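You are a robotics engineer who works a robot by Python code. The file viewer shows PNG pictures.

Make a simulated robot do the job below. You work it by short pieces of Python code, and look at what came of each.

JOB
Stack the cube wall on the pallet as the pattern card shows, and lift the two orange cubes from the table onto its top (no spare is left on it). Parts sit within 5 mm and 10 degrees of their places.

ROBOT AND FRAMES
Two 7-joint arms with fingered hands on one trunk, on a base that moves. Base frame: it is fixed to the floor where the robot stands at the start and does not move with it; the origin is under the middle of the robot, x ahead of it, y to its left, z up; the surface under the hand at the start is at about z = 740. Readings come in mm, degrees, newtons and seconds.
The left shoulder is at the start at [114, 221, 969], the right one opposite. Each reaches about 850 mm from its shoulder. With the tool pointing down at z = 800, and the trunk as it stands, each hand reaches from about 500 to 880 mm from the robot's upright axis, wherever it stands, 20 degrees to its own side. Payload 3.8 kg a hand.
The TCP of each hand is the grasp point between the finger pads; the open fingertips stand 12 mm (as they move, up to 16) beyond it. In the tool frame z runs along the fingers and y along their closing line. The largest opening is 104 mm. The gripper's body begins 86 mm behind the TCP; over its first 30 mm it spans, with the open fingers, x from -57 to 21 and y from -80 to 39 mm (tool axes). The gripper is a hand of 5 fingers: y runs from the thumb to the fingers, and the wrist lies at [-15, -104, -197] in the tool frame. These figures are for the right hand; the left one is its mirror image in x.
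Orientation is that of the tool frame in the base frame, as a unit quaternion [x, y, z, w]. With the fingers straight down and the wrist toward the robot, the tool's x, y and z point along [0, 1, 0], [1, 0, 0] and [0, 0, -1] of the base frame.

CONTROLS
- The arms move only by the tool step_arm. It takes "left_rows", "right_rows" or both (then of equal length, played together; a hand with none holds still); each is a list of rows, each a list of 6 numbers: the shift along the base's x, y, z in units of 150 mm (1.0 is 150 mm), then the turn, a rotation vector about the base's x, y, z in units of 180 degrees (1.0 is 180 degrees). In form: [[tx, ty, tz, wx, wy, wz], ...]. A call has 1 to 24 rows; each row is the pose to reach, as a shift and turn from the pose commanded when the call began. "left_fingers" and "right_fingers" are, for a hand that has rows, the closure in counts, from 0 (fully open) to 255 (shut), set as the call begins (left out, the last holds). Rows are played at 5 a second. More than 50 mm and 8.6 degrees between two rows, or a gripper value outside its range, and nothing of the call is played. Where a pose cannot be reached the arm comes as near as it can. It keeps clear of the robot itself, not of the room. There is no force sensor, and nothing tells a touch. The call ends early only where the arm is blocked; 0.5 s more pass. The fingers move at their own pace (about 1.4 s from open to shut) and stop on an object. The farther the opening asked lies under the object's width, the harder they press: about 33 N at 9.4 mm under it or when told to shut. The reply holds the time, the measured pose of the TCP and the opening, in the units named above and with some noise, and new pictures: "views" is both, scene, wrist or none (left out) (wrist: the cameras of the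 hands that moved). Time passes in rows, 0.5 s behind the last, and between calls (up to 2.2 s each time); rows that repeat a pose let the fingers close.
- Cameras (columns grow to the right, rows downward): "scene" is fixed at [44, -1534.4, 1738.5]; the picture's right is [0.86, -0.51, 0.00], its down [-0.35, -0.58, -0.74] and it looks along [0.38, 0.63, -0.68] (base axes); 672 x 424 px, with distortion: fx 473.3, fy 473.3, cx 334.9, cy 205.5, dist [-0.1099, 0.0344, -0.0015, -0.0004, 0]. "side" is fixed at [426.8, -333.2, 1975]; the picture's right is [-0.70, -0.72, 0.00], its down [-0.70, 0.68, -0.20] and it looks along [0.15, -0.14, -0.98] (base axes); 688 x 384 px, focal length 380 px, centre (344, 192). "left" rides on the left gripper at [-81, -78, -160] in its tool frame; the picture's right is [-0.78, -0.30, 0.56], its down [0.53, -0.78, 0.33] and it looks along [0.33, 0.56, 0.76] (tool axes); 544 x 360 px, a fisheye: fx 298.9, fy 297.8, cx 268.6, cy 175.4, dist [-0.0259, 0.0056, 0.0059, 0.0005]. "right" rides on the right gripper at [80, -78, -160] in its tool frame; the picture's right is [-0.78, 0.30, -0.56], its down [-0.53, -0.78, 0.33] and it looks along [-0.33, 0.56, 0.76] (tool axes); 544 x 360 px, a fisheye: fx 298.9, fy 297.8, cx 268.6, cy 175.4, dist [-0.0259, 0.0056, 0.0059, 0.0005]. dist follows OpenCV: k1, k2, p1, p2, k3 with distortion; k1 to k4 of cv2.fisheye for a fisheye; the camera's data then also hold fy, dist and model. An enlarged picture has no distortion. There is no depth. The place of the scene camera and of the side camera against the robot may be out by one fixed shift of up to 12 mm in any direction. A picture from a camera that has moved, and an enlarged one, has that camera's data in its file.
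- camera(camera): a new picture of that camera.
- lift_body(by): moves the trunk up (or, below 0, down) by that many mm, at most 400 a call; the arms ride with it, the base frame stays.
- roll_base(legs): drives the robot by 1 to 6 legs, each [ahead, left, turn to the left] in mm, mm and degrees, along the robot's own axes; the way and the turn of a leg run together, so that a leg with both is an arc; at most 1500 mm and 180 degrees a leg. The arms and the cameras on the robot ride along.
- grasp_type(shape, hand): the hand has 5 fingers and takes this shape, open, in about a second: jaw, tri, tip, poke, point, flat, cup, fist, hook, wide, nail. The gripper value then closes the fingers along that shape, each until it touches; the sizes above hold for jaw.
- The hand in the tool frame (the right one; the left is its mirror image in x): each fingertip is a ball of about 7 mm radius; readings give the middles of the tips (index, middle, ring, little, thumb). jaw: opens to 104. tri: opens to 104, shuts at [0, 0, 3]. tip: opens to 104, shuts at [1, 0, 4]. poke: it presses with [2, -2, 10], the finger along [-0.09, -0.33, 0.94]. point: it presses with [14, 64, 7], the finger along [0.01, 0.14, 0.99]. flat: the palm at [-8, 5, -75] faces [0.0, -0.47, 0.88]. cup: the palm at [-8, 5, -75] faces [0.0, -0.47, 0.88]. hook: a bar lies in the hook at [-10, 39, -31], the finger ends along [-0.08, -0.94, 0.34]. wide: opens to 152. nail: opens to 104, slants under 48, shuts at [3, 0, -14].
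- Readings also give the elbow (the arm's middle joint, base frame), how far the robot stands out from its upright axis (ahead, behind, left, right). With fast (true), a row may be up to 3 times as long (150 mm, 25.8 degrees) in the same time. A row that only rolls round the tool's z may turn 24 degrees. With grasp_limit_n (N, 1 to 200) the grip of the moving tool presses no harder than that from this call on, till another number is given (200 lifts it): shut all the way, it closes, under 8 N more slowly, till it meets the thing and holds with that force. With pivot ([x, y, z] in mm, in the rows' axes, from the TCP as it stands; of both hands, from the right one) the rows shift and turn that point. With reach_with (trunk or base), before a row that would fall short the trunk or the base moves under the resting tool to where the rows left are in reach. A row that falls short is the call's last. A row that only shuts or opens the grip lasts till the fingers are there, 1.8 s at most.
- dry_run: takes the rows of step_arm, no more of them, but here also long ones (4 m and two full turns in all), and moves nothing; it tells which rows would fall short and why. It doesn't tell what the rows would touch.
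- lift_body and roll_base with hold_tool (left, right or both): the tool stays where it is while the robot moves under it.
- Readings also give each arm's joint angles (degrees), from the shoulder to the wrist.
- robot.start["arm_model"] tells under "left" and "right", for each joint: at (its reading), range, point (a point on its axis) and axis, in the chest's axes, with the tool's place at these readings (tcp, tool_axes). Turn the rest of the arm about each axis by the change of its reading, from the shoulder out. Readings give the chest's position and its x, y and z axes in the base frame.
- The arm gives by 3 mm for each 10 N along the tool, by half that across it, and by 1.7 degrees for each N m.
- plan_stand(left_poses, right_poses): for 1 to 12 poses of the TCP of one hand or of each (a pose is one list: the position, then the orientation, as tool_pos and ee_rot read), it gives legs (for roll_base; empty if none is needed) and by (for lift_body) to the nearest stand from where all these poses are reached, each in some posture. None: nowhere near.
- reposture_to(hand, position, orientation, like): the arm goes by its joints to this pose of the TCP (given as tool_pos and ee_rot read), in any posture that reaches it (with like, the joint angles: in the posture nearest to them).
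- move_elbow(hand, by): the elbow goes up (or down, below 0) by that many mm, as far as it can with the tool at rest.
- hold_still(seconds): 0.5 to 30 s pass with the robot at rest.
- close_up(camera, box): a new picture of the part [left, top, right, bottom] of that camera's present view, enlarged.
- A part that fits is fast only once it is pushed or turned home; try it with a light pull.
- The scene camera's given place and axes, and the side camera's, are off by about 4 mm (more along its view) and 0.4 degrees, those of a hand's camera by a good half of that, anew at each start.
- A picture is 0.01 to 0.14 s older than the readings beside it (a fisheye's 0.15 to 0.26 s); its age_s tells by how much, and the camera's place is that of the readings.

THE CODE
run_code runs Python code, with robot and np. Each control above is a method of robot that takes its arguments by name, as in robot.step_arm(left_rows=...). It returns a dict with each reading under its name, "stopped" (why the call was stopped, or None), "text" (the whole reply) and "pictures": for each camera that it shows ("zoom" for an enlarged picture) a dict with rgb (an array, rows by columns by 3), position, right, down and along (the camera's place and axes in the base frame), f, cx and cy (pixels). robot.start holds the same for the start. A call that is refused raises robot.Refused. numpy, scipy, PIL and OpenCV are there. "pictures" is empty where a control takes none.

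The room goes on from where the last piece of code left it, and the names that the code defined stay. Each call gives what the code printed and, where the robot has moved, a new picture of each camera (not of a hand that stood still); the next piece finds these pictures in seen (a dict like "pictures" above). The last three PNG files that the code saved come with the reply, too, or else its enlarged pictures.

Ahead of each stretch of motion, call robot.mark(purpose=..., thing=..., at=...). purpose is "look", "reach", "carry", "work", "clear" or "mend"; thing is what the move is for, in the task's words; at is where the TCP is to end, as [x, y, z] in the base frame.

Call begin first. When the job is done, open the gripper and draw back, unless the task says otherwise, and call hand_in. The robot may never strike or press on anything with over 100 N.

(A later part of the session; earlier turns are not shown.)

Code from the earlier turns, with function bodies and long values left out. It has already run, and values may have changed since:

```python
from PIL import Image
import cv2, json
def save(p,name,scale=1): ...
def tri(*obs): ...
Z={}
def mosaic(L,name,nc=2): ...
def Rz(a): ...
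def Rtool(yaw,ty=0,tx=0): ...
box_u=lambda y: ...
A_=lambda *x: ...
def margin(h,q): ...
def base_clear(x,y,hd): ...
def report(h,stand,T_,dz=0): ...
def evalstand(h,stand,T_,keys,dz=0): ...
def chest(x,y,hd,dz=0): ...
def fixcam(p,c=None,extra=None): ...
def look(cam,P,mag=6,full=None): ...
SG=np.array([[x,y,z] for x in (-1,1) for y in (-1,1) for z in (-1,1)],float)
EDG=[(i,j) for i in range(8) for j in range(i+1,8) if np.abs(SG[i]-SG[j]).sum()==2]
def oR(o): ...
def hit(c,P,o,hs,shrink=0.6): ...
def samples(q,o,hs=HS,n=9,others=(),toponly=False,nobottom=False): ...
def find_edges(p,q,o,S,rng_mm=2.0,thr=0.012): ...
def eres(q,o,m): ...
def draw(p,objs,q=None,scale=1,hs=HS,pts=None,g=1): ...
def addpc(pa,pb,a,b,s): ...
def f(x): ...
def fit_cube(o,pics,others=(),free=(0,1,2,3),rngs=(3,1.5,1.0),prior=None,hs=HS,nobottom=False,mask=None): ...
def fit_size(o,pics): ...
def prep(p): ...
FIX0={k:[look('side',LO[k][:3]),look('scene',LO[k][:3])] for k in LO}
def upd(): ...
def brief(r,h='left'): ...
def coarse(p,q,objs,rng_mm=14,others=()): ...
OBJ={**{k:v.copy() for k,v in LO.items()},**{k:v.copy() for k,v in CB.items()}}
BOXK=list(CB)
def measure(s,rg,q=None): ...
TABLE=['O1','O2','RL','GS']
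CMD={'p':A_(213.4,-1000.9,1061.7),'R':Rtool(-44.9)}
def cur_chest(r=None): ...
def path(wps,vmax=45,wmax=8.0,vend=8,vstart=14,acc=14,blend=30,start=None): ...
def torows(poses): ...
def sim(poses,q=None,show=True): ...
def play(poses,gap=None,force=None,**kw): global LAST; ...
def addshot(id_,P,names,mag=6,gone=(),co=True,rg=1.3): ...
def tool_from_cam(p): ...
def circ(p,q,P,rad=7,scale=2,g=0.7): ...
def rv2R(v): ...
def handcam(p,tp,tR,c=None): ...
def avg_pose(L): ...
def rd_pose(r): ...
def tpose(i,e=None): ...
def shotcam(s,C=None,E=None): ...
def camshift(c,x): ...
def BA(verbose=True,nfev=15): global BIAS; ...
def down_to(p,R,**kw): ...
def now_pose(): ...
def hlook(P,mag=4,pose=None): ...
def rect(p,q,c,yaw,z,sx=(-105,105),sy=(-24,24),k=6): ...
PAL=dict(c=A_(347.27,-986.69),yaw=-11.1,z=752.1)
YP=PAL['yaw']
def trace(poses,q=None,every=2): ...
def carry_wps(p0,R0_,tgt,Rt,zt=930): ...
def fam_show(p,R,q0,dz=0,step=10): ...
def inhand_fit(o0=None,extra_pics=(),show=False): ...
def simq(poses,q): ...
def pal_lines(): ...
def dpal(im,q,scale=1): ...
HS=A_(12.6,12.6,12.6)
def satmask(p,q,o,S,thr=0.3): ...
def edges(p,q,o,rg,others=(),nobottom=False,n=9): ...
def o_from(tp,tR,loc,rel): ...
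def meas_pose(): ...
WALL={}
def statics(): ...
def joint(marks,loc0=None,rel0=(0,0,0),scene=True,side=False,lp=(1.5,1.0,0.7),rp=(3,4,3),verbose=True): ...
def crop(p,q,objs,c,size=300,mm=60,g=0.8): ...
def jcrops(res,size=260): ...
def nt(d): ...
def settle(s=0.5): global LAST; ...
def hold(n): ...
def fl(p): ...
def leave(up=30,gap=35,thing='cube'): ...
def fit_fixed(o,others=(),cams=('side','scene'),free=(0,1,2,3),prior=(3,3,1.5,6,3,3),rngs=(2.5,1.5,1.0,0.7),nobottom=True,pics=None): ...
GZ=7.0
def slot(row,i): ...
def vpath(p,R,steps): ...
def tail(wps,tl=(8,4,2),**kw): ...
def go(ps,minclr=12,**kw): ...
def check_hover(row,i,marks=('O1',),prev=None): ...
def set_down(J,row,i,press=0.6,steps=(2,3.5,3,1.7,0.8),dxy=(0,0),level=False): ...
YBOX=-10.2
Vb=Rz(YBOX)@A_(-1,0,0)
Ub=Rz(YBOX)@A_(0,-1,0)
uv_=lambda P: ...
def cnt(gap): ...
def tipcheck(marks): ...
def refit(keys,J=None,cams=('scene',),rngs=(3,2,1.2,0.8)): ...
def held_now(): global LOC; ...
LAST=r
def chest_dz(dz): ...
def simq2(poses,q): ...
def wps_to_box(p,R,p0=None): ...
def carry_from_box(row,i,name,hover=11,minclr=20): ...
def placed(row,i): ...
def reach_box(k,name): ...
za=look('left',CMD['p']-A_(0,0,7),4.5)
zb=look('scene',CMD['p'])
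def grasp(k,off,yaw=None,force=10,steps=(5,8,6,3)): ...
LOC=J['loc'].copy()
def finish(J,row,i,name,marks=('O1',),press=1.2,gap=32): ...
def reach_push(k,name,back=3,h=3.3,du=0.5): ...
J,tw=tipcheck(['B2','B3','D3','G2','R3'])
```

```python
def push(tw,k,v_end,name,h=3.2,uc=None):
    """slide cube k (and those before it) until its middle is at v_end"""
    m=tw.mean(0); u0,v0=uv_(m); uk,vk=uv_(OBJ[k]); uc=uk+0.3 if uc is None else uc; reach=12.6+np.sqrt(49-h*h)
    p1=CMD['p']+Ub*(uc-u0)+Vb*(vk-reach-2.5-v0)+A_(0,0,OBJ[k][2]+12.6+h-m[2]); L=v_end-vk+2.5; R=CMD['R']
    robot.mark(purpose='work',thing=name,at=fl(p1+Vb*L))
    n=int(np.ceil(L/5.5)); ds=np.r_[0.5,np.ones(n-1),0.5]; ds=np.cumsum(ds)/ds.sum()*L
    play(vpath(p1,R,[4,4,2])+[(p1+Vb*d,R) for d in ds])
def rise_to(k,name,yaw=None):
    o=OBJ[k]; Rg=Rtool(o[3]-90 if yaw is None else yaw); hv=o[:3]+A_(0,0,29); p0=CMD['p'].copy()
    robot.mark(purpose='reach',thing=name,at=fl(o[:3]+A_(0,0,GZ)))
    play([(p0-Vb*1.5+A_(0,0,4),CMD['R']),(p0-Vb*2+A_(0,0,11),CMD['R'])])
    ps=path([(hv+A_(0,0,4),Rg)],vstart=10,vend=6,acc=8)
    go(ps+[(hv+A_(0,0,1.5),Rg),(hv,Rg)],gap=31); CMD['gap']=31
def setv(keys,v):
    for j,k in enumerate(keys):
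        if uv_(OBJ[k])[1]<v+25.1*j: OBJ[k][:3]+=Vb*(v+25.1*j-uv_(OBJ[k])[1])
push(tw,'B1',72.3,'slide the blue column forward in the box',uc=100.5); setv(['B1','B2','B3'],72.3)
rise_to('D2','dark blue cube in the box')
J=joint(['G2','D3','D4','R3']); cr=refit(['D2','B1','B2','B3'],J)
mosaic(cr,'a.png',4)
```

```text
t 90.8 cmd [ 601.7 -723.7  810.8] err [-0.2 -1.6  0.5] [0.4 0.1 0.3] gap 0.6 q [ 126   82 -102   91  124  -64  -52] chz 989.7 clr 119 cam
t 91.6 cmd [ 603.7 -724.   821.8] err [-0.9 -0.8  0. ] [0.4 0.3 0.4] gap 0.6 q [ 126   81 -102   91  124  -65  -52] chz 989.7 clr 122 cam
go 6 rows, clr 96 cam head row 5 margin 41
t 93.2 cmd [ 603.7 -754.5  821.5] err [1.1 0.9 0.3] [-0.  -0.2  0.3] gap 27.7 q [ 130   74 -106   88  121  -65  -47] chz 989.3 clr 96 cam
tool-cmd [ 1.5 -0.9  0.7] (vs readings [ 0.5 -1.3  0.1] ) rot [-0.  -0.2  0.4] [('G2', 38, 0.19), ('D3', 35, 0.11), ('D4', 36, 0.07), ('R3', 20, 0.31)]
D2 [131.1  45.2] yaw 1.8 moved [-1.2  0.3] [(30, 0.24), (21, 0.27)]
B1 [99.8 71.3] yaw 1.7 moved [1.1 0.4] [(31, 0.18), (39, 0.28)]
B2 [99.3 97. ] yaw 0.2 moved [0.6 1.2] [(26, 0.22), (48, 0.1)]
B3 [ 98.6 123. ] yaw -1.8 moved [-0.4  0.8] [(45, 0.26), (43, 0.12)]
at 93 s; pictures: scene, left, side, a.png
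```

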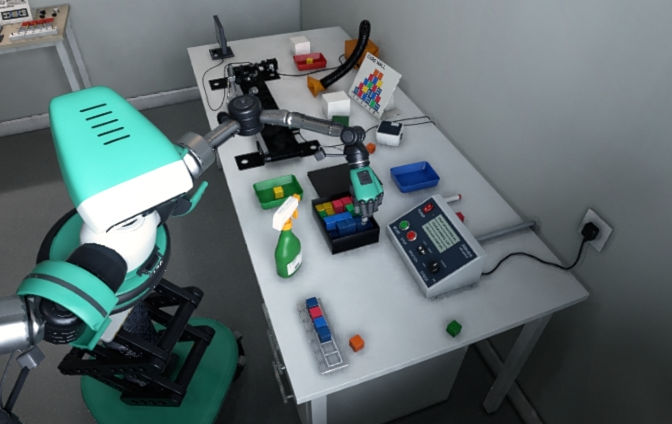

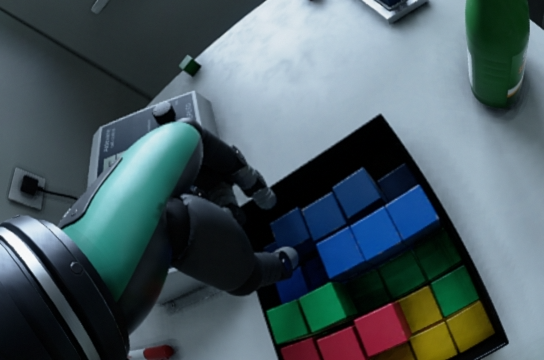

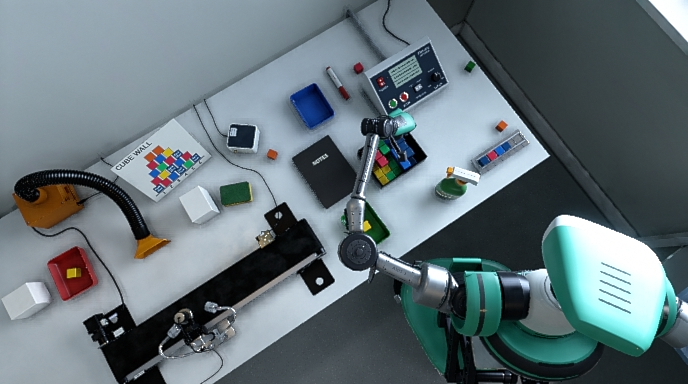

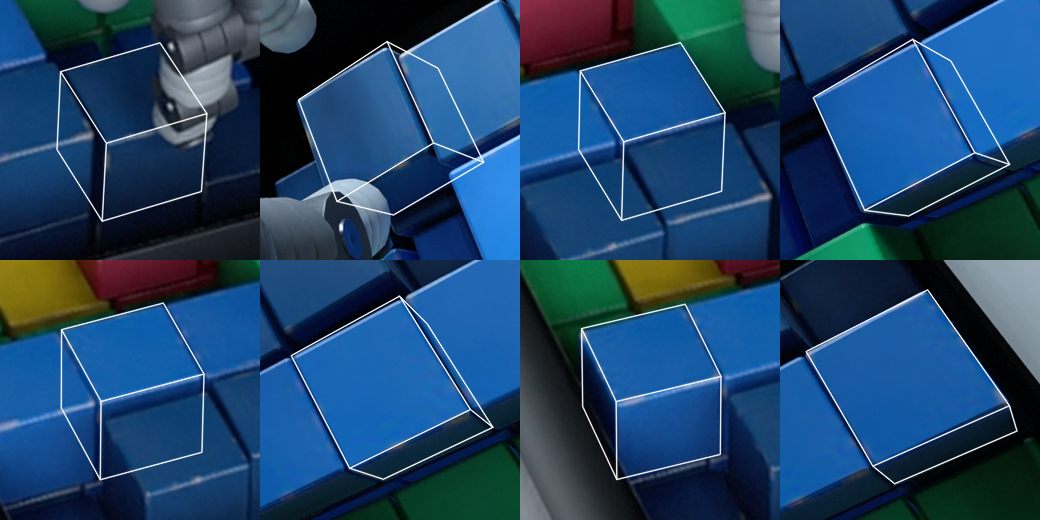

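```python
def tipgap():
    t=np.array(LAST['left_fingertips']); return t[0,1]-t[4,1]-14,(t[0,1]+t[4,1])/2
print(LAST['left_fingertips'],tipgap())
OBJ['D2']=A_(603.4,-754.4,792.5,-10.2)
if tipgap()[0]<29.8: raise RuntimeError('narrow')
grasp('D2',A_(0.7,-0.7,0.4))
carry_from_box(1,6,'dark blue cube to pallet place 6')
J=check_hover(1,6,('O1',))
mosaic(jcrops(J),'a.png',4)
```

```text
[[-0.4, 23.3, 4.5], [8.8, -4.7, -46.3], [24.8, -6.7, -56.3], [36.8, -8.8, -61.6], [-0.2, -23.6, 3.1]] (np.float64(32.900000000000006), np.float64(-0.15000000000000036))
t 94.5 cmd [ 602.7 -753.7  799.1] err [ 0.5 -0.5 -0.8] [-0.  -0.1  0.1] gap 27.7 q [ 128   75 -107   89  121  -63  -48] chz 989.3 clr 93 cam
t 95.8 cmd [ 602.7 -753.7  799.1] err [ 0.4 -0.5 -0.5] [-0.1 -0.2  0.1] gap 18.6 q [ 128   75 -107   89  121  -63  -48] chz 989.3 clr 92 cam
  in hand [ 1.5 -1.3  6.5] [ 1.8  6.5 -2.4] [('left', 37, 0.12)]
go 24 rows, clr 69 elb head row 23 margin 18
t 101.2 cmd [  333.8 -1062.    782.9] err [-0.2 -0.9 -0.2] [-0.  -0.2  0.1] gap 18.1 q [ 131   -1 -113   78   80  -85  112] chz 989.3 clr 36 elb
tool-cmd [-0.1  0.3 -0.1] (vs readings [0.3 1.  0.1] ) rot [ 0.  -0.1  0.1] loc [ 0.7 -1.6  6.1] rel [-1.  -0.9  1.4] cube [  332.3 -1060.8   776.8   -12.3    -0.8    -1.1] [('O1', 19, 0.26), ('left', 55, 0.06), ('scene', 63, 0.13)]
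  cube - slot [-0.5 -0.6 11.4] yaw -1.2
at 101 s; pictures: scene, left, side, a.png
```

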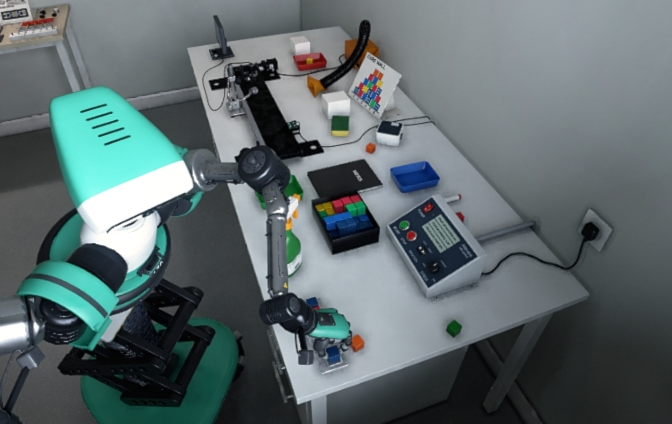

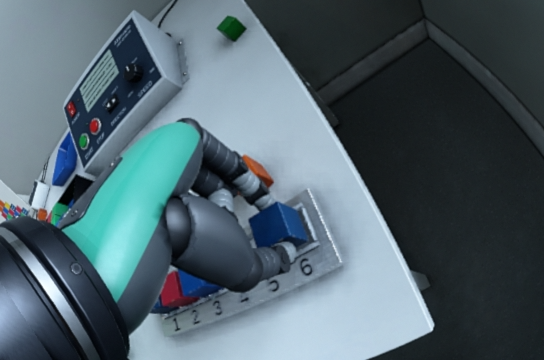

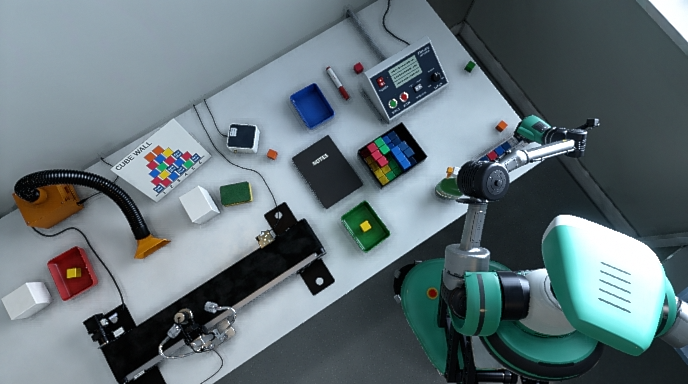

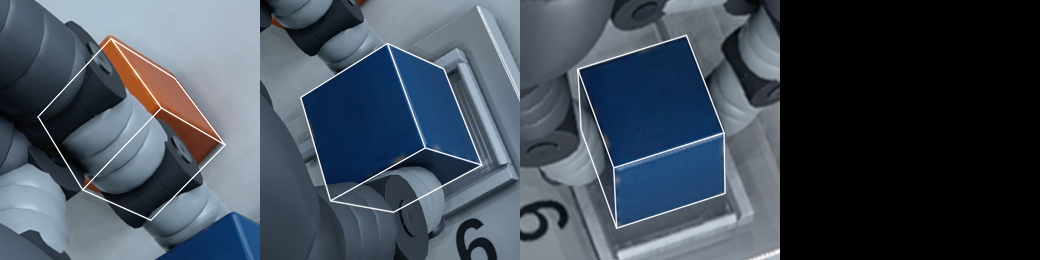

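```python
def grasp(k,off,yaw=None,force=10,steps=(5,8,6,3)):
    if tipgap()[0]<29.8: raise RuntimeError('narrow %s'%(tipgap(),))
    o=OBJ[k]; R=Rtool(o[3]-90 if yaw is None else yaw); p=o[:3]+A_(0,0,GZ)-off
    play(vpath(p,R,steps))
    r=play(hold(1),gap=0,force=force); CMD['gap']=0
    del OBJ[k]
    if k in BOXK: BOXK.remove(k)
    if k in TABLE: TABLE.remove(k)
    J=held_now(); print('  tipgap',np.round(tipgap(),1))
    if not 19<tipgap()[0]<27 or J['info'][0][1]<15 or np.abs(J['rel']).max()>9: mosaic(jcrops(J),'a.png'); raise RuntimeError('odd grip')
def offs(J): return 0.5*(J['tp']-CMD['p'])
finish(J,1,6,'dark blue cube',marks=('O1','GS'))
reach_box('R3','red cube in the box'); cr=placed(1,6)
J=joint(['R3','B1','B2','B3','G2'])
mosaic(cr+jcrops(J)[:2],'a.png',4)
```

```text
t 102.4 cmd [  334.4 -1061.5   770.4] err [0.9 0.5 0.8] [0.1 0.1 0. ] gap 18.1 q [ 130   -1 -114   78   79  -85  113] chz 989.3 clr 29 elb
tool-cmd [0.9 0.8 0.5] (vs readings [0.5 0.2 0.1] ) rot [ 0.1 -0.   0.1] loc [ 0.1 -1.9  5.5] rel [-1.  -2.3  2. ] cube [  333.4 -1060.3   765.4   -11.8    -2.2    -1.1] [('O1', 26, 0.2), ('GS', 48, 0.05), ('left', 46, 0.21), ('scene', 56, 0.09)]
  cube - slot [ 0.6  0.1 -0. ] yaw -0.7
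t 104.6 cmd [  334.4 -1061.5   800.4] err [0.3 1.1 0.6] [-0.1  0.1  0. ] gap 30.8 q [ 132    0 -111   78   80  -87  111] chz 989.3 clr 41 elb
go 20 rows, clr 47 elb head row 0 margin 23
t 109.1 cmd [ 587.9 -662.4  821.5] err [-0.4  2.4 -1.3] [ 0.2 -0.2  0.2] gap 30.8 q [126  91 -98  98 118 -72 -50] chz 988.8 clr 127 palm
placed 1.6 [0.8 0.1 0.2] yaw -0.5 [(16, 0.82), (49, 0.1)]
tool-cmd [-0.4  0.6 -1.2] (vs readings [-0.2 -0.6  0.1] ) rot [ 0.2 -0.3  0.2] [('R3', 40, 0.16), ('B1', 17, 0.21), ('B2', 43, 0.16), ('B3', 35, 0.14), ('G2', 20, 0.26)]
at 109 s; pictures: scene, left, side, a.png
```

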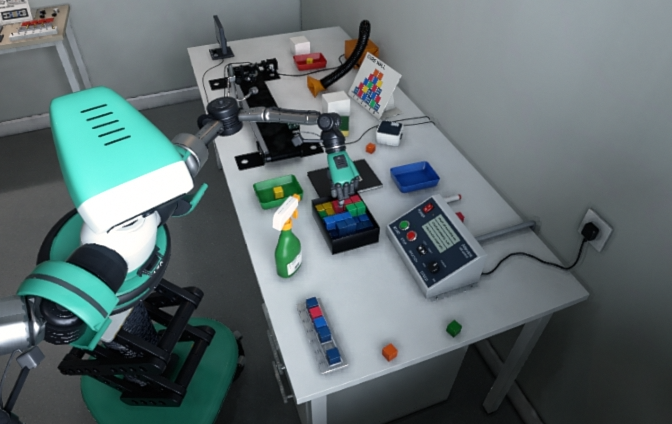

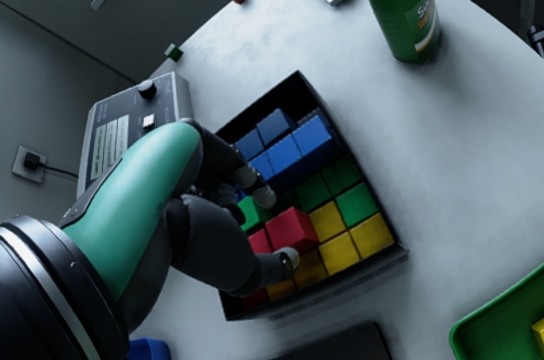

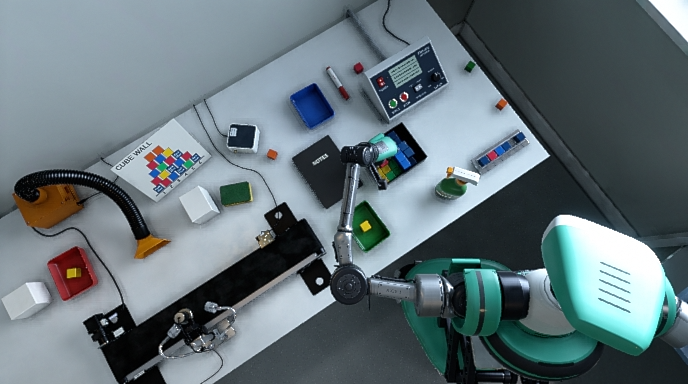

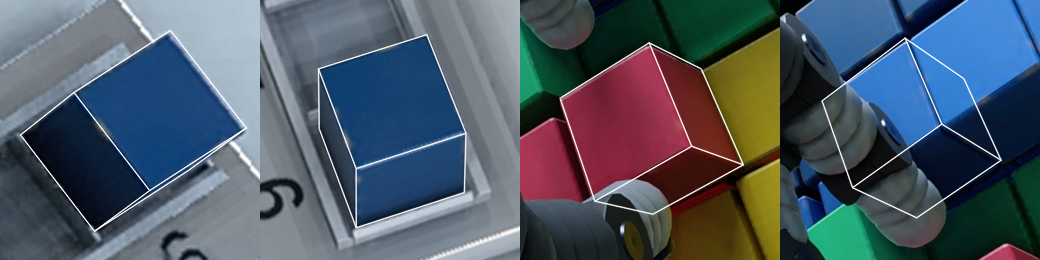

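```python
S1=dict(robot.camera(camera='side')['pictures']['side'],cam='side'); C1=dict(robot.camera(camera='scene')['pictures']['scene'],cam='scene')
P,e=tri((fixcam(S1),502,104),(fixcam(C1),390,352)); print(P,e)
pics=[look('side',P),look('scene',P)]
best=min((fit_fixed(np.r_[P[:2],754.6,y],free=(0,1,3),pics=pics,rngs=(5,3,2,1),prior=(5,5,1,20),nobottom=False) for y in range(-40,50,15)),key=lambda x:sum((i[1] or 9)*40/max(i[0],1) for i in x[1]))
print(best[:2],'moved',best[0][:2]-OBJ['O1'][:2]); OBJ['O1']=best[0]
mosaic(best[2]+[look('scene',(400,-1040,760),3)['rgb']],'a.png',3)
```

```text
[  452.6 -1115.1   758. ] [0.15781716196464166, 0.15781716196456447]
(array([  452.9, -1114.1,   754.6,     4.4]), [(25, 0.15), (71, 0.11)]) moved [ 52.2 -59.9]
at 109 s; pictures: none, as the robot has not moved
```

```python
def survey(keys=('O1','O2','RL','Y1','Y2','GS'),wall=True):
    for k in keys:
        if k not in OBJ: continue
        o,info,_=fit_fixed(OBJ[k],free=(0,1,3),rngs=(2.5,1.5,1)); print(k,'shift',o[:2]-OBJ[k][:2],info,end=' | ')
    print()
    if wall:
        for k in sorted(WALL):
            row,i=map(int,k.split('.')); w,info,_=fit_fixed(WALL[k],[v for j,v in WALL.items() if j!=k],prior=(2,2,0.5,5,3,3)); print(k,nt(w[:3]-slot(row,i)),'yaw %.1f'%(w[3]-YP),info)
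survey()
BOT0=dict(Z['c_bot'],cam='scene'); 
def bottle_view():
    p=robot.close_up(camera='scene',box=[250,188,330,285])['pictures']['zoom']; return p
b1=bottle_view()
c0_=FIX0['O1'][1]; c1_=look('scene',OBJ['O1'][:3])
mosaic([cv2.addWeighted(BOT0['rgb'],.5,b1['rgb'],.5,0),crop(c0_,fixcam(c0_),[],A_(400.6,-1054.2,754.6),400),crop(c1_,fixcam(c1_),[],OBJ['O1'][:3],400)],'a.png',3)
im=Image.open('a.png'); im.resize((im.width*2//3,im.height*2//3)).save('a.png')
```

```text
O1 shift [-0.1  0.1] [(16, 0.58), (51, 0.13)] | O2 shift [-0.1 -0.1] [(56, 0.19), (50, 0.2)] | RL shift [0.  0.1] [(51, 0.13), (26, 0.18)] | Y1 shift [0.1 0.1] [(33, 0.12), (46, 0.3)] | Y2 shift [0.3 0.5] [(51, 0.39), (43, 0.5)] | GS shift [0.1 0.1] [(31, 0.18), (47, 0.1)] | 
1.1 [-0.1  0.5 -0.1] yaw 1.2 [(18, 0.08), (38, 0.17)]
1.2 [-0.6  0.2  0.2] yaw 1.3 [(17, 0.05), (41, 0.14)]
1.3 [-0.1 -0.5  0.1] yaw 1.0 [(18, 0.05), (48, 0.14)]
1.4 [ 0.5  0.5 -0.1] yaw 0.3 [(17, 0.07), (47, 0.14)]
1.6 [ 1.   0.5 -0.3] yaw -0.6 [(15, 0.07), (47, 0.12)]
at 109 s; pictures: a.png
```

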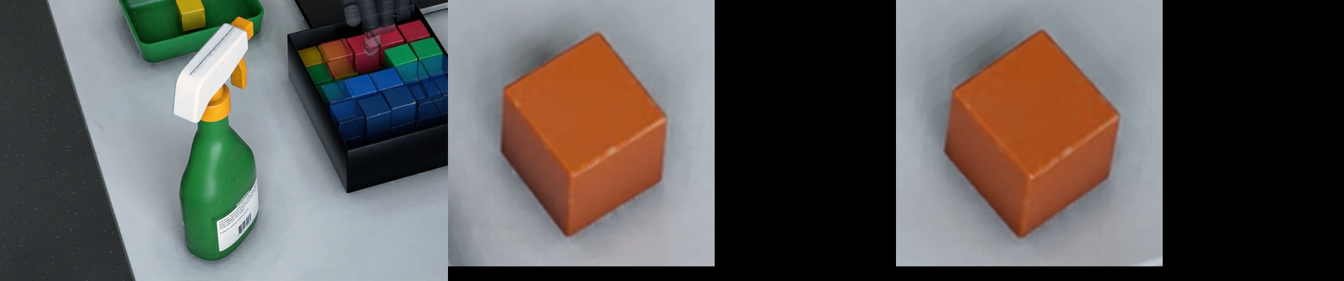

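```python
def bottle_ok():
    b=bottle_view()['rgb'].astype(float); a=BOT0['rgb'].astype(float); sl=(slice(170,385),slice(255,400))
    m=lambda x:((x[...,1]>x[...,0]*1.5)&(x[...,1]>x[...,2]*1.3))[sl]
    ma,mb=m(a),m(b); iou=(ma&mb).sum()/(ma|mb).sum()
    if iou<0.85: print('bottle overlap',iou); save(b.astype(np.uint8),'a.png'); raise RuntimeError('bottle?')
    return round(float(iou),2)
print(bottle_ok())
grasp('R3',offs(J))
carry_from_box(2,1,'red cube to row 2, place 1',hover=8)
J=check_hover(2,1,('O1','1.4','1.3'))
mosaic(jcrops(J)[-3:],'a.png',4)
```

```text
0.99
t 110.1 cmd [ 588.1 -662.7  800.1] err [-0.5  0.4 -0.3] [ 0.2 -0.2  0.2] gap 30.8 q [124  91 -99  99 118 -69 -51] chz 988.8 clr 133 palm
t 111.5 cmd [ 588.1 -662.7  800.1] err [-0.4  0.5 -0.1] [ 0.2 -0.2  0.2] gap 20.0 q [124  91 -99  99 118 -69 -51] chz 988.8 clr 133 palm
  in hand [ 0.6 -0.6  6.7] [ 1.3  0.7 -0.6] [('left', 53, 0.07)]
  tipgap [21.7 -0.8]
go 25 rows, clr 46 fore head row 24 margin 23
t 117.5 cmd [ 359.3 -928.5  805.2] err [ 1.1 -0.7  0.5] [-0.1  0.1  0.1] gap 20.0 q [ 138   25 -111  113   76  -90  120] chz 991.0 clr 47 fore
tool-cmd [-0.2 -0.7 -0.5] (vs readings [-0.  -0.3 -0.3] ) rot [-0.1  0.1 -0. ] loc [ 0.8 -0.8  6.6] rel [-0.7 -0.7  1.1] cube [ 358.5 -928.3  798.   -12.2   -0.8   -0.5] [('O1', 48, 0.15), ('1.4', 25, 0.12), ('1.3', 26, 0.24), ('left', 55, 0.08), ('scene', 61, 0.14)]
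  cube - slot [-0.2 -0.5  7.6] yaw -1.1
at 118 s; pictures: scene, left, side, a.png
```

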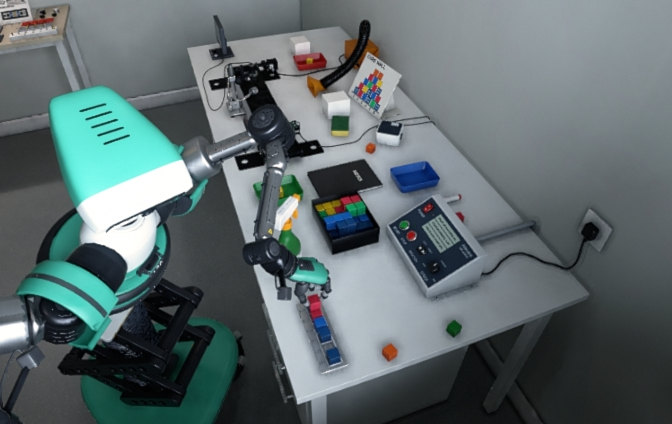

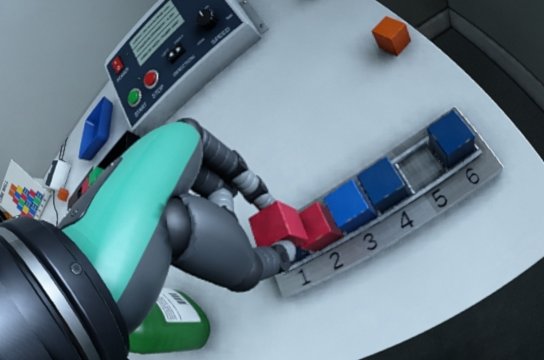

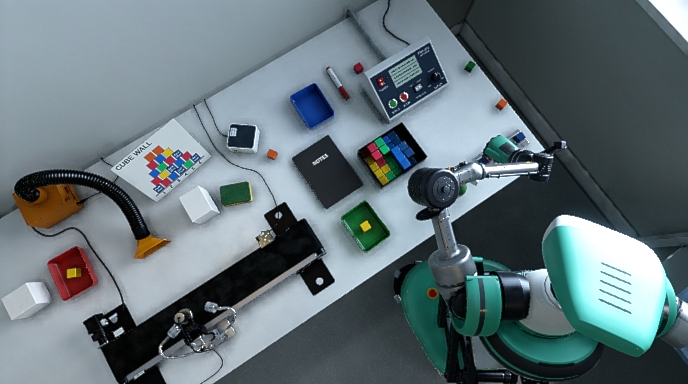

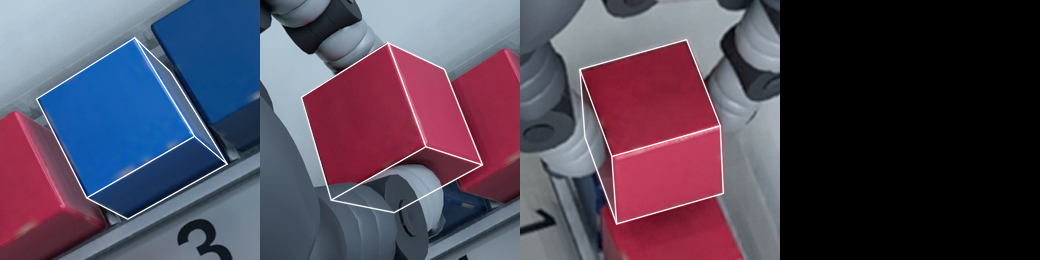

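```python
d_=list(path.__defaults__); d_[0]=48.5; d_[1]=8.4; path.__defaults__=tuple(d_)
def set_down(J,row,i,press=0.6,steps=None,dxy=(0,0)):
    s=slot(row,i)+Rz(YP)@A_(dxy[0],dxy[1],0); o=J['o']; dR=rv2R([0,0,YP-o[3]])
    Rn=dR@CMD['R']; arm=J['tR']@J['loc']; p=CMD['p']+(s-o[:3])+(arm-dR@arm)-A_(0,0,press)
    return play(vpath(p,Rn,steps or ((2,3.5,3,1.7,0.8) if row==1 else (2,3,2,1.2,0.6))))
finish(J,2,1,'red cube',marks=('O1','1.4'),press=1.0,gap=35)
pp_=reach_push('R1','back edge of the red column in the box',back=1.5,h=4.2,du=-0.8); cr=placed(2,1)
J,tw=tipcheck(['R2','G2','B1','B2','G1'])
```

```text
t 118.8 cmd [ 359.7 -928.   796.6] err [-1.1 -1.1  1.5] [-0.2 -0.1 -0. ] gap 20.0 q [ 137   24 -112  112   76  -90  121] chz 991.2 clr 41 fore
tool-cmd [ 0.2 -0.8  1. ] (vs readings [ 0.8  0.1 -0.3] ) rot [-0.1 -0.   0. ] loc [ 0.8 -0.8  6.3] rel [-1.  -0.4  1.4] cube [ 359.2 -927.9  791.3  -11.3   -0.5   -1.1] [('O1', 54, 0.14), ('1.4', 22, 0.27), ('left', 52, 0.08), ('scene', 61, 0.16)]
  cube - slot [0.3 0.  0.8] yaw -0.2
t 121.1 cmd [ 359.7 -928.   826.6] err [ 1.   0.4 -0.6] [-0.2 -0.1 -0. ] gap 34.8 q [ 140   25 -110  112   79  -92  118] chz 987.6 clr 63 fore
go 19 rows, clr 69 wr head row 3 margin 23
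t 125.3 cmd [ 663.2 -674.6  822.3] err [ 0.2 -0.4 -0.5] [0.2 0.  0.2] gap 3.1 q [119  79 -95  74 128 -74 -64] chz 992.7 clr 200 cam
[[-1.6, 9.3, 4.1], [8.2, -4.4, -47.4], [24.8, -6.7, -55.4], [36.8, -8.7, -61.0], [-1.3, -9.2, 3.0]]
placed 2.1 [ 0.1 -0.2  1.2] yaw 1.1 [(15, 0.18), (58, 0.17)]
tool-cmd [ 0.4 -1.3  0.6] (vs readings [-0.3 -0.4  0.7] ) rot [0.2 0.  0.2] [('R2', 45, 0.2), ('G2', 32, 0.11), ('B1', 23, 0.2), ('B2', 28, 0.26), ('G1', 30, 0.12)]
tips z [819.5 819.1] uv [array([52.8,  0.5]), array([34.3,  0.3])]
at 125 s; pictures: scene, left, side, a.png
```

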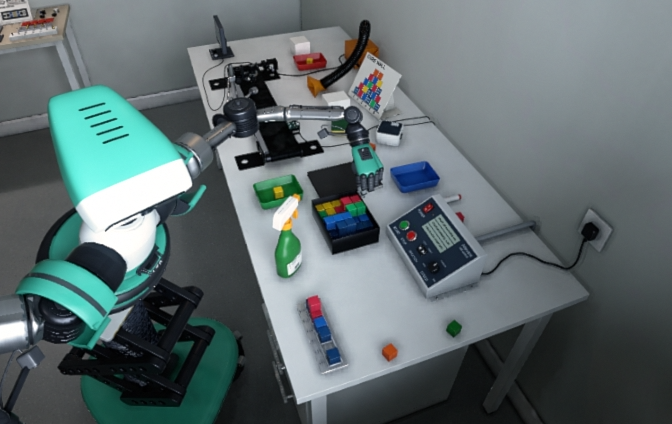

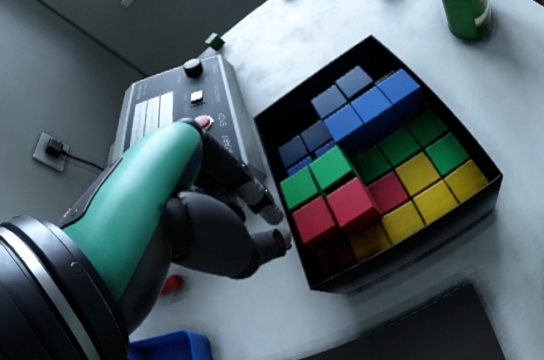

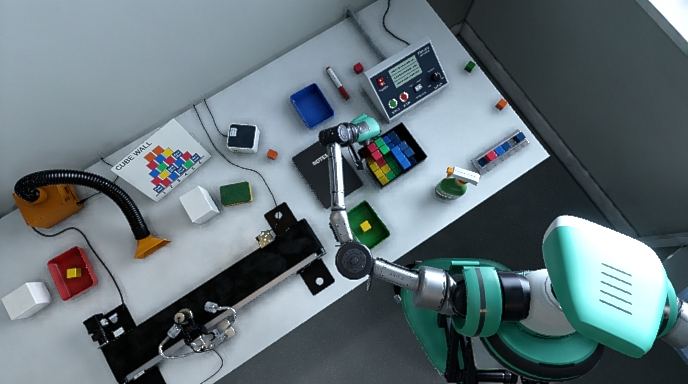

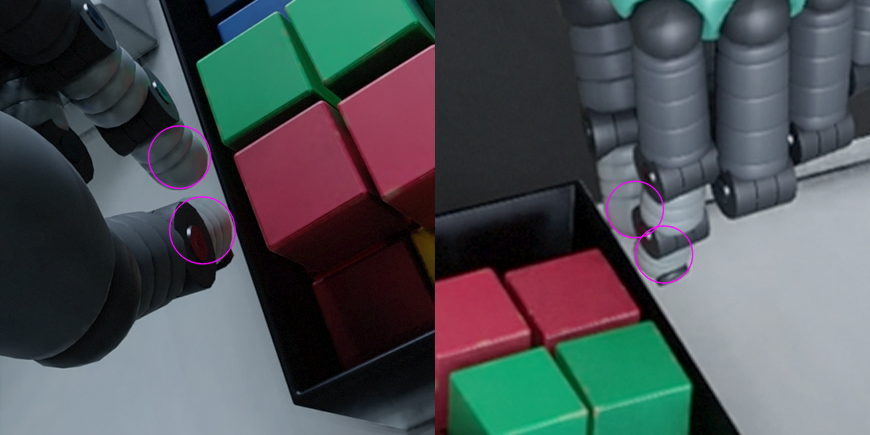

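```python
def samples(q,o,hs=None,n=9,others=(),toponly=False,nobottom=False):
    hs=HS if hs is None else hs
    R=oR(o); cl=(q['position']-o[:3])@R; out=[]
    for i,j in EDG:
        m=(SG[i]+SG[j])/2; ax=np.nonzero(m)[0]
        vis=[(cl[k]*m[k]-hs[k])/np.linalg.norm(cl) for k in ax]
        if max(vis)<0.12 or -0.01<min(vis)<0.06: continue
        if nobottom and m[2]<0: continue
        for t in np.linspace(.14,.86,n):
            out.append(np.r_[(SG[i]*(1-t)+SG[j]*t)*hs,(SG[j]-SG[i])/2,float(min(vis)>0)])
    out=np.array(out)
    if len(out)==0: return np.zeros((0,7))
    P=o[:3]+out[:,:3]@R.T; ok=np.ones(len(P),bool)
    for oo,hh in others: ok&=~hit(q['position'],P,np.array(oo),hh)
    return out[ok]
ps_=[look('side',slot(1,2)),look('scene',slot(1,2))]
for k in ['1.1','1.2','1.3','2.1']:
    w,info,_=fit_fixed(WALL[k],[v for j,v in WALL.items() if j!=k],prior=(2,2,3,5,3,3),pics=ps_); print(k,w,info)
mosaic([crop(p,fixcam(p),[],slot(1,2)+A_(0,0,10),560,100) for p in ps_],'a.png')
```

```text
1.1 [ 362.1 -912.2  764.    -9.6] [(24, 0.23), (17, 0.05)]
1.2 [ 355.3 -942.6  764.8   -9.2] [(7, 0.05), (35, 0.12)]
1.3 [ 349.8 -972.5  765.5  -10.1] [(29, 0.07), (44, 0.13)]
2.1 [ 358.8 -928.4  792.1  -10.6] [(29, 0.11), (54, 0.14)]
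at 125 s; pictures: a.png
```

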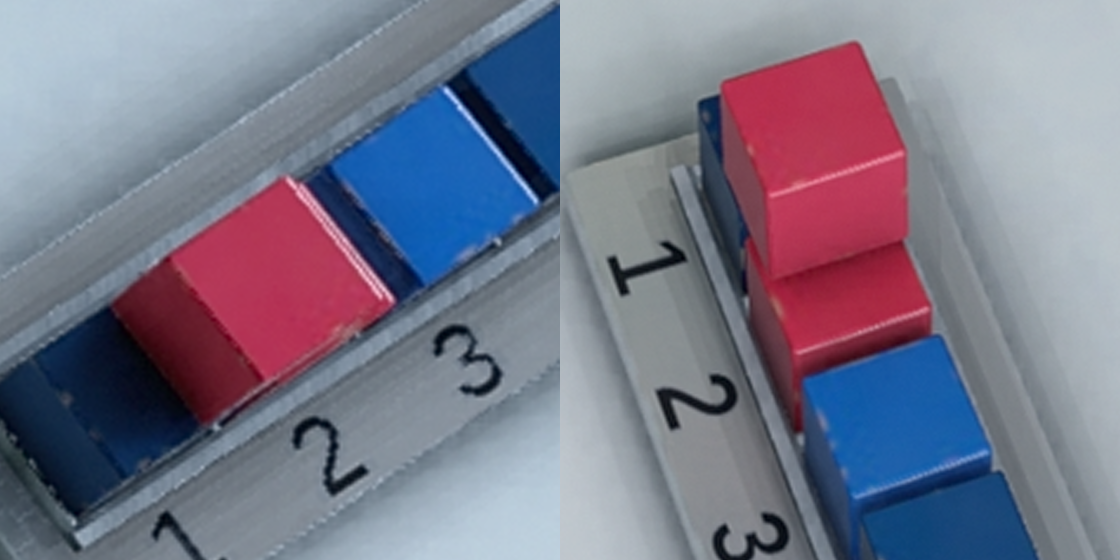

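```python
def slot(row,i):
    t=Rz(PAL['yaw'])@A_(0,-1,0); s=(i-3.5+0.5*(row-1))*30
    return A_(*PAL['c'],765.4+26.0*(row-1))+s*t
def setv(keys,v):
    for j,k in enumerate(keys):
        if uv_(OBJ[k])[1]<v+26*j: OBJ[k][:3]+=Vb*(v+26*j-uv_(OBJ[k])[1])
def push(tw,k,v_end,name,h=3.4,uc=None,h0=None):
    m=tw.mean(0); u0,v0=uv_(m); uk,vk=uv_(OBJ[k]); uc=uk+0.3 if uc is None else uc; reach=12.6+np.sqrt(49-h*h); h0=h0 or h
    p1=CMD['p']+Ub*(uc-u0)+Vb*(vk-reach-2.5-v0)+A_(0,0,OBJ[k][2]+12.6+h-m[2]); L=v_end-vk+2.5; R=CMD['R']
    robot.mark(purpose='work',thing=name,at=fl(p1+Vb*L))
    n=int(np.ceil(L/5.5)); ds=np.r_[0.5,np.ones(n-1),0.5]; ds=np.cumsum(ds)/ds.sum()*L; up=lambda d:A_(0,0,(h0-h)*np.clip((16-d)/6,0,1))
    play(vpath(p1+up(0),R,[4,4,2])+[(p1+Vb*d+up(d),R) for d in ds])
push(tw,'R1',73,'slide the red column forward in the box',uc=41.8,h0=4.2); setv(['R1','R2'],73)
rise_to('G2','green cube in the box')
J=joint(['G2','B1','B2','D3']); cr=refit(['R1','R2'],J,rngs=(4,3,2,1.2,.8))+refit(['G1','G2'],J)
mosaic(cr,'a.png',4)
```

```text
t 128.7 cmd [ 610.5 -663.3  811.4] err [ 0.8 -0.7 -0.2] [0.2 0.  0.2] gap 2.7 q [118  89 -94  91 125 -69 -58] chz 992.7 clr 156 palm
t 129.7 cmd [ 612.4 -663.7  822.4] err [ 0.3  0.7 -1. ] [0.2 0.  0.2] gap 2.7 q [118  89 -92  91 125 -71 -58] chz 992.7 clr 155 palm
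go 6 rows, clr 133 cam head row 5 margin 41
t 131.1 cmd [ 612.  -695.9  821.4] err [-0.7 -1.3 -0. ] [0.1 0.1 0.2] gap 28.0 q [118  83 -92  91 118 -70 -48] chz 992.7 clr 132 cam
tool-cmd [-0.  -1.8 -0.2] (vs readings [ 0.2 -0.6  0.3] ) rot [0.1 0.1 0.2] [('G2', 28, 0.18), ('B1', 37, 0.17), ('B2', 43, 0.16), ('D3', 24, 0.2)]
R1 [41.1 73.6] yaw -2.8 moved [-0.3  1.8] [(47, 0.08), (26, 0.33)]
R2 [37.2 99.6] yaw -3.0 moved [-0.  3.] [(58, 0.07), (20, 0.27)]
G1 [71.6 19.1] yaw -1.4 moved [-0.8  0.5] [(32, 0.07), (11, 0.11)]
G2 [72.  46.2] yaw 3.9 moved [0.1 0.1] [(22, 0.51), (40, 0.12)]
at 131 s; pictures: scene, left, side, a.png
```

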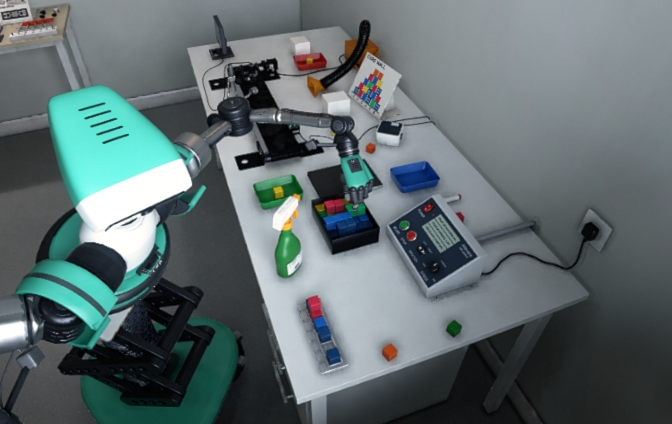

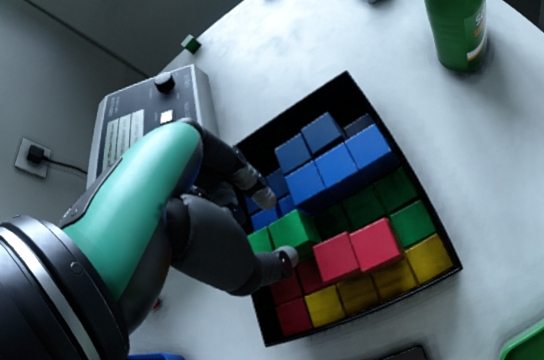

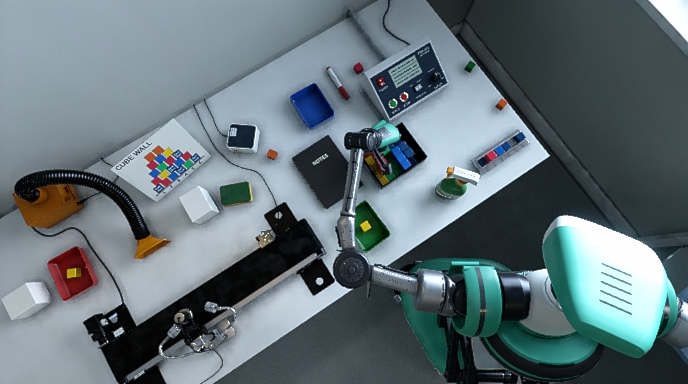

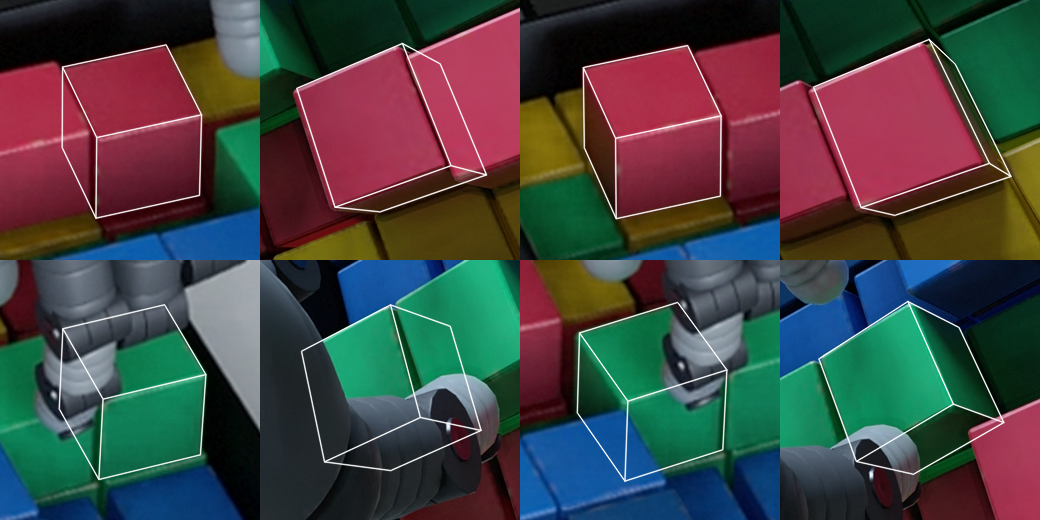

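```python
OBJ['G1']=A_(639.5,-700.5,792.4,-12.3)
def grasp(k,off,yaw=None,force=10,steps=(5,8,6,3),gz=None):
    if tipgap()[0]<30.5: raise RuntimeError('narrow %s'%(tipgap(),))
    gz=gz or GZ; o=OBJ[k]; R=Rtool(o[3]-90 if yaw is None else yaw); p=o[:3]+A_(0,0,gz)-off
    play(vpath(p,R,steps))
    r=play(hold(1),gap=0,force=force); CMD['gap']=0
    del OBJ[k]
    if k in BOXK: BOXK.remove(k)
    if k in TABLE: TABLE.remove(k)
    J=held_now(gz); print('  tipgap',np.round(tipgap(),1))
    if not 19<tipgap()[0]<27 or J['info'][0][1]<15 or np.abs(J['rel']).max()>9: mosaic(jcrops(J),'a.png'); raise RuntimeError('odd grip')
def held_now(gz=7):
    global LOC
    J=joint([],A_(0.2,-0.5,gz),scene=False,lp=(2,1.5,0.8),verbose=False); LOC=J['loc'].copy(); print('  in hand',J['loc'],J['rel'],J['info']); return J
print(bottle_ok(),tipgap())
grasp('G2',offs(J),yaw=-97.5)
carry_from_box(1,5,'green cube to pallet place 5')
J=check_hover(1,5,('O1','1.6'))
mosaic(jcrops(J)[-3:],'a.png',4)
```

```text
0.99 (np.float64(30.700000000000003), np.float64(-0.34999999999999964))
t 132.2 cmd [ 612.  -694.9  799.5] err [ 1.1 -0.2  0.2] [ 0.1 -0.   0.3] gap 28.0 q [116  84 -92  92 118 -67 -49] chz 992.7 clr 131 cam
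t 133.4 cmd [ 612.  -694.9  799.5] err [ 1.2 -0.1  0.4] [ 0.1 -0.1  0.4] gap 21.4 q [116  84 -92  92 118 -67 -49] chz 992.7 clr 131 cam
  in hand [-0.4 -1.2  7. ] [1.3 0.6 0.4] [('left', 43, 0.07)]
  tipgap [21.9 -1.3]
go 24 rows, clr 30 elb head row 23 margin 23
t 138.6 cmd [  339.9 -1030.7   783.4] err [-0.1 -0.2 -0.1] [ 0.3  0.2 -0.1] gap 20.7 q [ 130    6 -110   87   76  -88  114] chz 992.0 clr 37 elb
tool-cmd [ 0.4 -0.7  0.1] (vs readings [0.3 0.  0.1] ) rot [ 0.2  0.2 -0.1] loc [-0.4 -0.9  6.4] rel [-0.6  0.7  2.1] cube [  339.2 -1031.6   777.    -13.3     0.8    -0.3] [('O1', 40, 0.16), ('1.6', 45, 0.14), ('left', 46, 0.14), ('scene', 51, 0.18)]
  cube - slot [ 0.8 -0.6 11.6] yaw -2.2
at 139 s; pictures: scene, left, side, a.png
```

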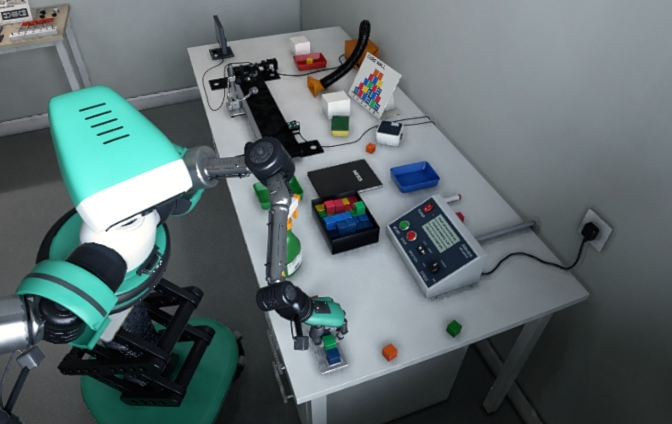

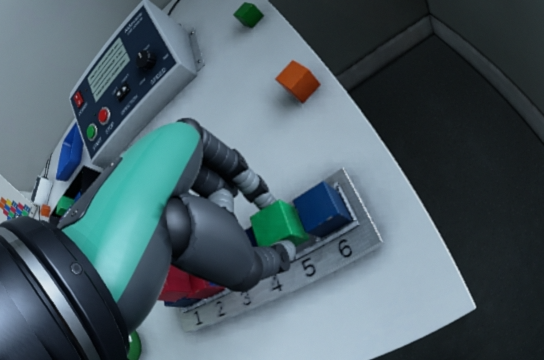

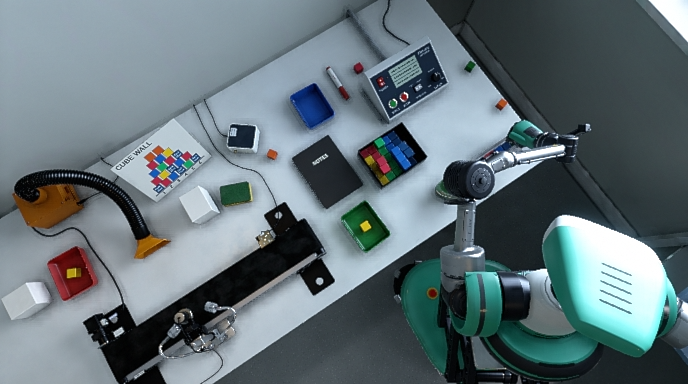

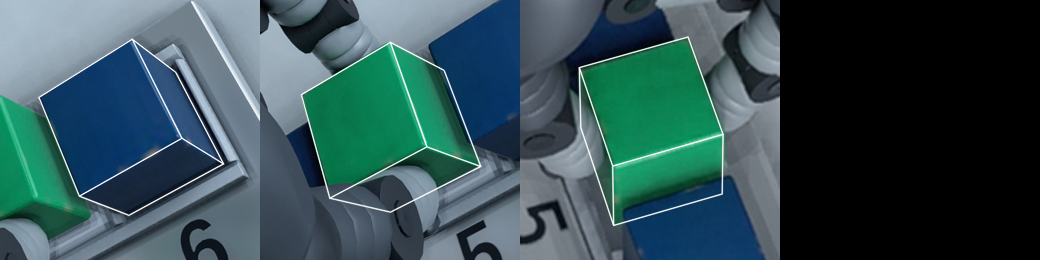

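```python
finish(J,1,5,'green cube',marks=('O1','1.6'),gap=35)
o=OBJ['Y1']; Rg=Rtool(o[3]-90); hv=o[:3]+A_(0,0,32); p0=CMD['p'].copy()
robot.mark(purpose='reach',thing='yellow cube in the green tray',at=fl(o[:3]+A_(0,0,GZ)))
ps=tail([(A_(p0[0]+8,p0[1]+3,880),Rz(-3)@CMD['R'],50),(A_(505,-900,935),Rtool(-55),90),(A_(545,-700,930),Rtool(-98),100),(A_(hv[0],hv[1],880),Rg,70),(hv+A_(0,0,20),Rg,10),(hv,Rg)])
q=trace(ps,every=3)
R=Rtool(YP); t=slot(2,2)+A_(0,0,15)
ps2=tail([(hv+A_(0,0,10),Rg,10),(A_(hv[0]+5,hv[1]-15,890),Rg,70),(A_(545,-720,930),Rtool(-100),100),(A_(485,-945,935),Rtool(-90),110),(A_(t[0]+6,t[1]+2,880),Rz(-4)@R,45),(t+A_(0,0,26),R,6),(t,R)],start=(hv-A_(0,0,25),Rg)); trace(ps2,q,every=4)
Image.new('RGB',(8,8)).save('a.png')
```

```text
t 139.8 cmd [  339.2 -1029.9   770.5] err [-0.5 -0.1  2.1] [0.2 0.1 0.2] gap 20.7 q [ 129    5 -111   86   76  -88  117] chz 992.2 clr 30 elb
tool-cmd [ 0.  -0.1  1.4] (vs readings [0.6 0.2 0. ] ) rot [0.2 0.2 0.1] loc [-0.6 -1.   6.1] rel [-1.   1.9  2.2] cube [  338.2 -1030.4   765.9   -11.      2.1    -0.7] [('O1', 40, 0.13), ('1.6', 50, 0.08), ('left', 42, 0.12), ('scene', 41, 0.09)]
  cube - slot [-0.5  0.4  0.5] yaw 0.1
t 142.1 cmd [  339.2 -1029.9   800.5] err [ 2.1 -1.  -0.6] [0.3 0.2 0.2] gap 34.9 q [ 131    6 -109   86   78  -90  114] chz 992.4 clr 42 elb
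0 [  341. -1029.   814.] [ 132.    6. -108.   87.   78.  -91.  114.] elb [ 372. -703. 1076.] clr 49 elb m 24 j5 
3 [ 382. -999.  892.] [ 139.   20. -104.   94.   79.  -88.   96.] elb [ 404. -639. 1107.] clr 97 fore2 m 27 j5 
6 [ 469. -928.  923.] [ 141.   45. -103.  104.   81.  -74.   60.] elb [ 446. -518. 1086.] clr 103 wr m 29 j0 
9 [ 518. -833.  933.] [140.  67. -99. 107.  96. -68.  17.] elb [ 444. -417. 1043.] clr 88 palm m 30 j0 
12 [ 536. -713.  928.] [139.  85. -96. 106. 114. -77. -24.] elb [ 412. -341. 1002.] clr 84 palm m 31 j0 
15 [ 509. -580.  903.] [141. 108. -93. 114. 119. -91. -41.] elb [ 339. -271.  946.] clr 106 palm m 24 j5 
18 [ 480. -482.  842.] [141. 128. -94. 118. 117. -98. -57.] elb [ 255. -240.  898.] clr 177 palm m 17 j5 
21 [ 480. -482.  796.] [ 140.  131. -101.  119.  113.  -94.  -62.] elb [ 238. -238.  890.] clr 185 palm m 16 j1 
23 [ 480. -482.  790.] [ 140.  132. -102.  119.  112.  -93.  -62.] elb [ 236. -238.  889.] clr 187 palm m 15 j1 
0 [ 480. -482.  779.] [ 140.  132. -103.  119.  112.  -92.  -64.] elb [ 233. -238.  887.] clr 190 palm m 15 j1 
4 [ 500. -554.  900.] [142. 112. -92. 115. 120. -95. -44.] elb [ 323. -262.  935.] clr 121 palm m 20 j5 
8 [ 532. -739.  928.] [139.  80. -97. 103. 118. -77. -29.] elb [ 424. -361. 1013.] clr 81 palm m 31 j0 
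12 [ 483. -922.  931.] [ 138.   51. -101.   94.  106.  -62.    2.] elb [ 452. -495. 1069.] clr 120 wr m 32 j0 
16 [ 422. -950.  908.] [ 147.   40. -111.  107.   85.  -65.   61.] elb [ 433. -534. 1112.] clr 92 wr m 23 j0 
20 [ 367. -955.  882.] [ 149.   23. -113.  106.   86.  -83.  104.] elb [ 397. -607. 1142.] clr 101 wr m 21 j0 
24 [ 353. -957.  812.] [ 143.   17. -117.  106.   83.  -84.  119.] elb [ 391. -645. 1122.] clr 74 fore m 27 j0 
26 [ 353. -957.  806.] [ 143.   16. -117.  106.   82.  -83.  120.] elb [ 392. -647. 1119.] clr 70 fore m 27 j0
at 142 s; pictures: scene, left, side, a.png
```

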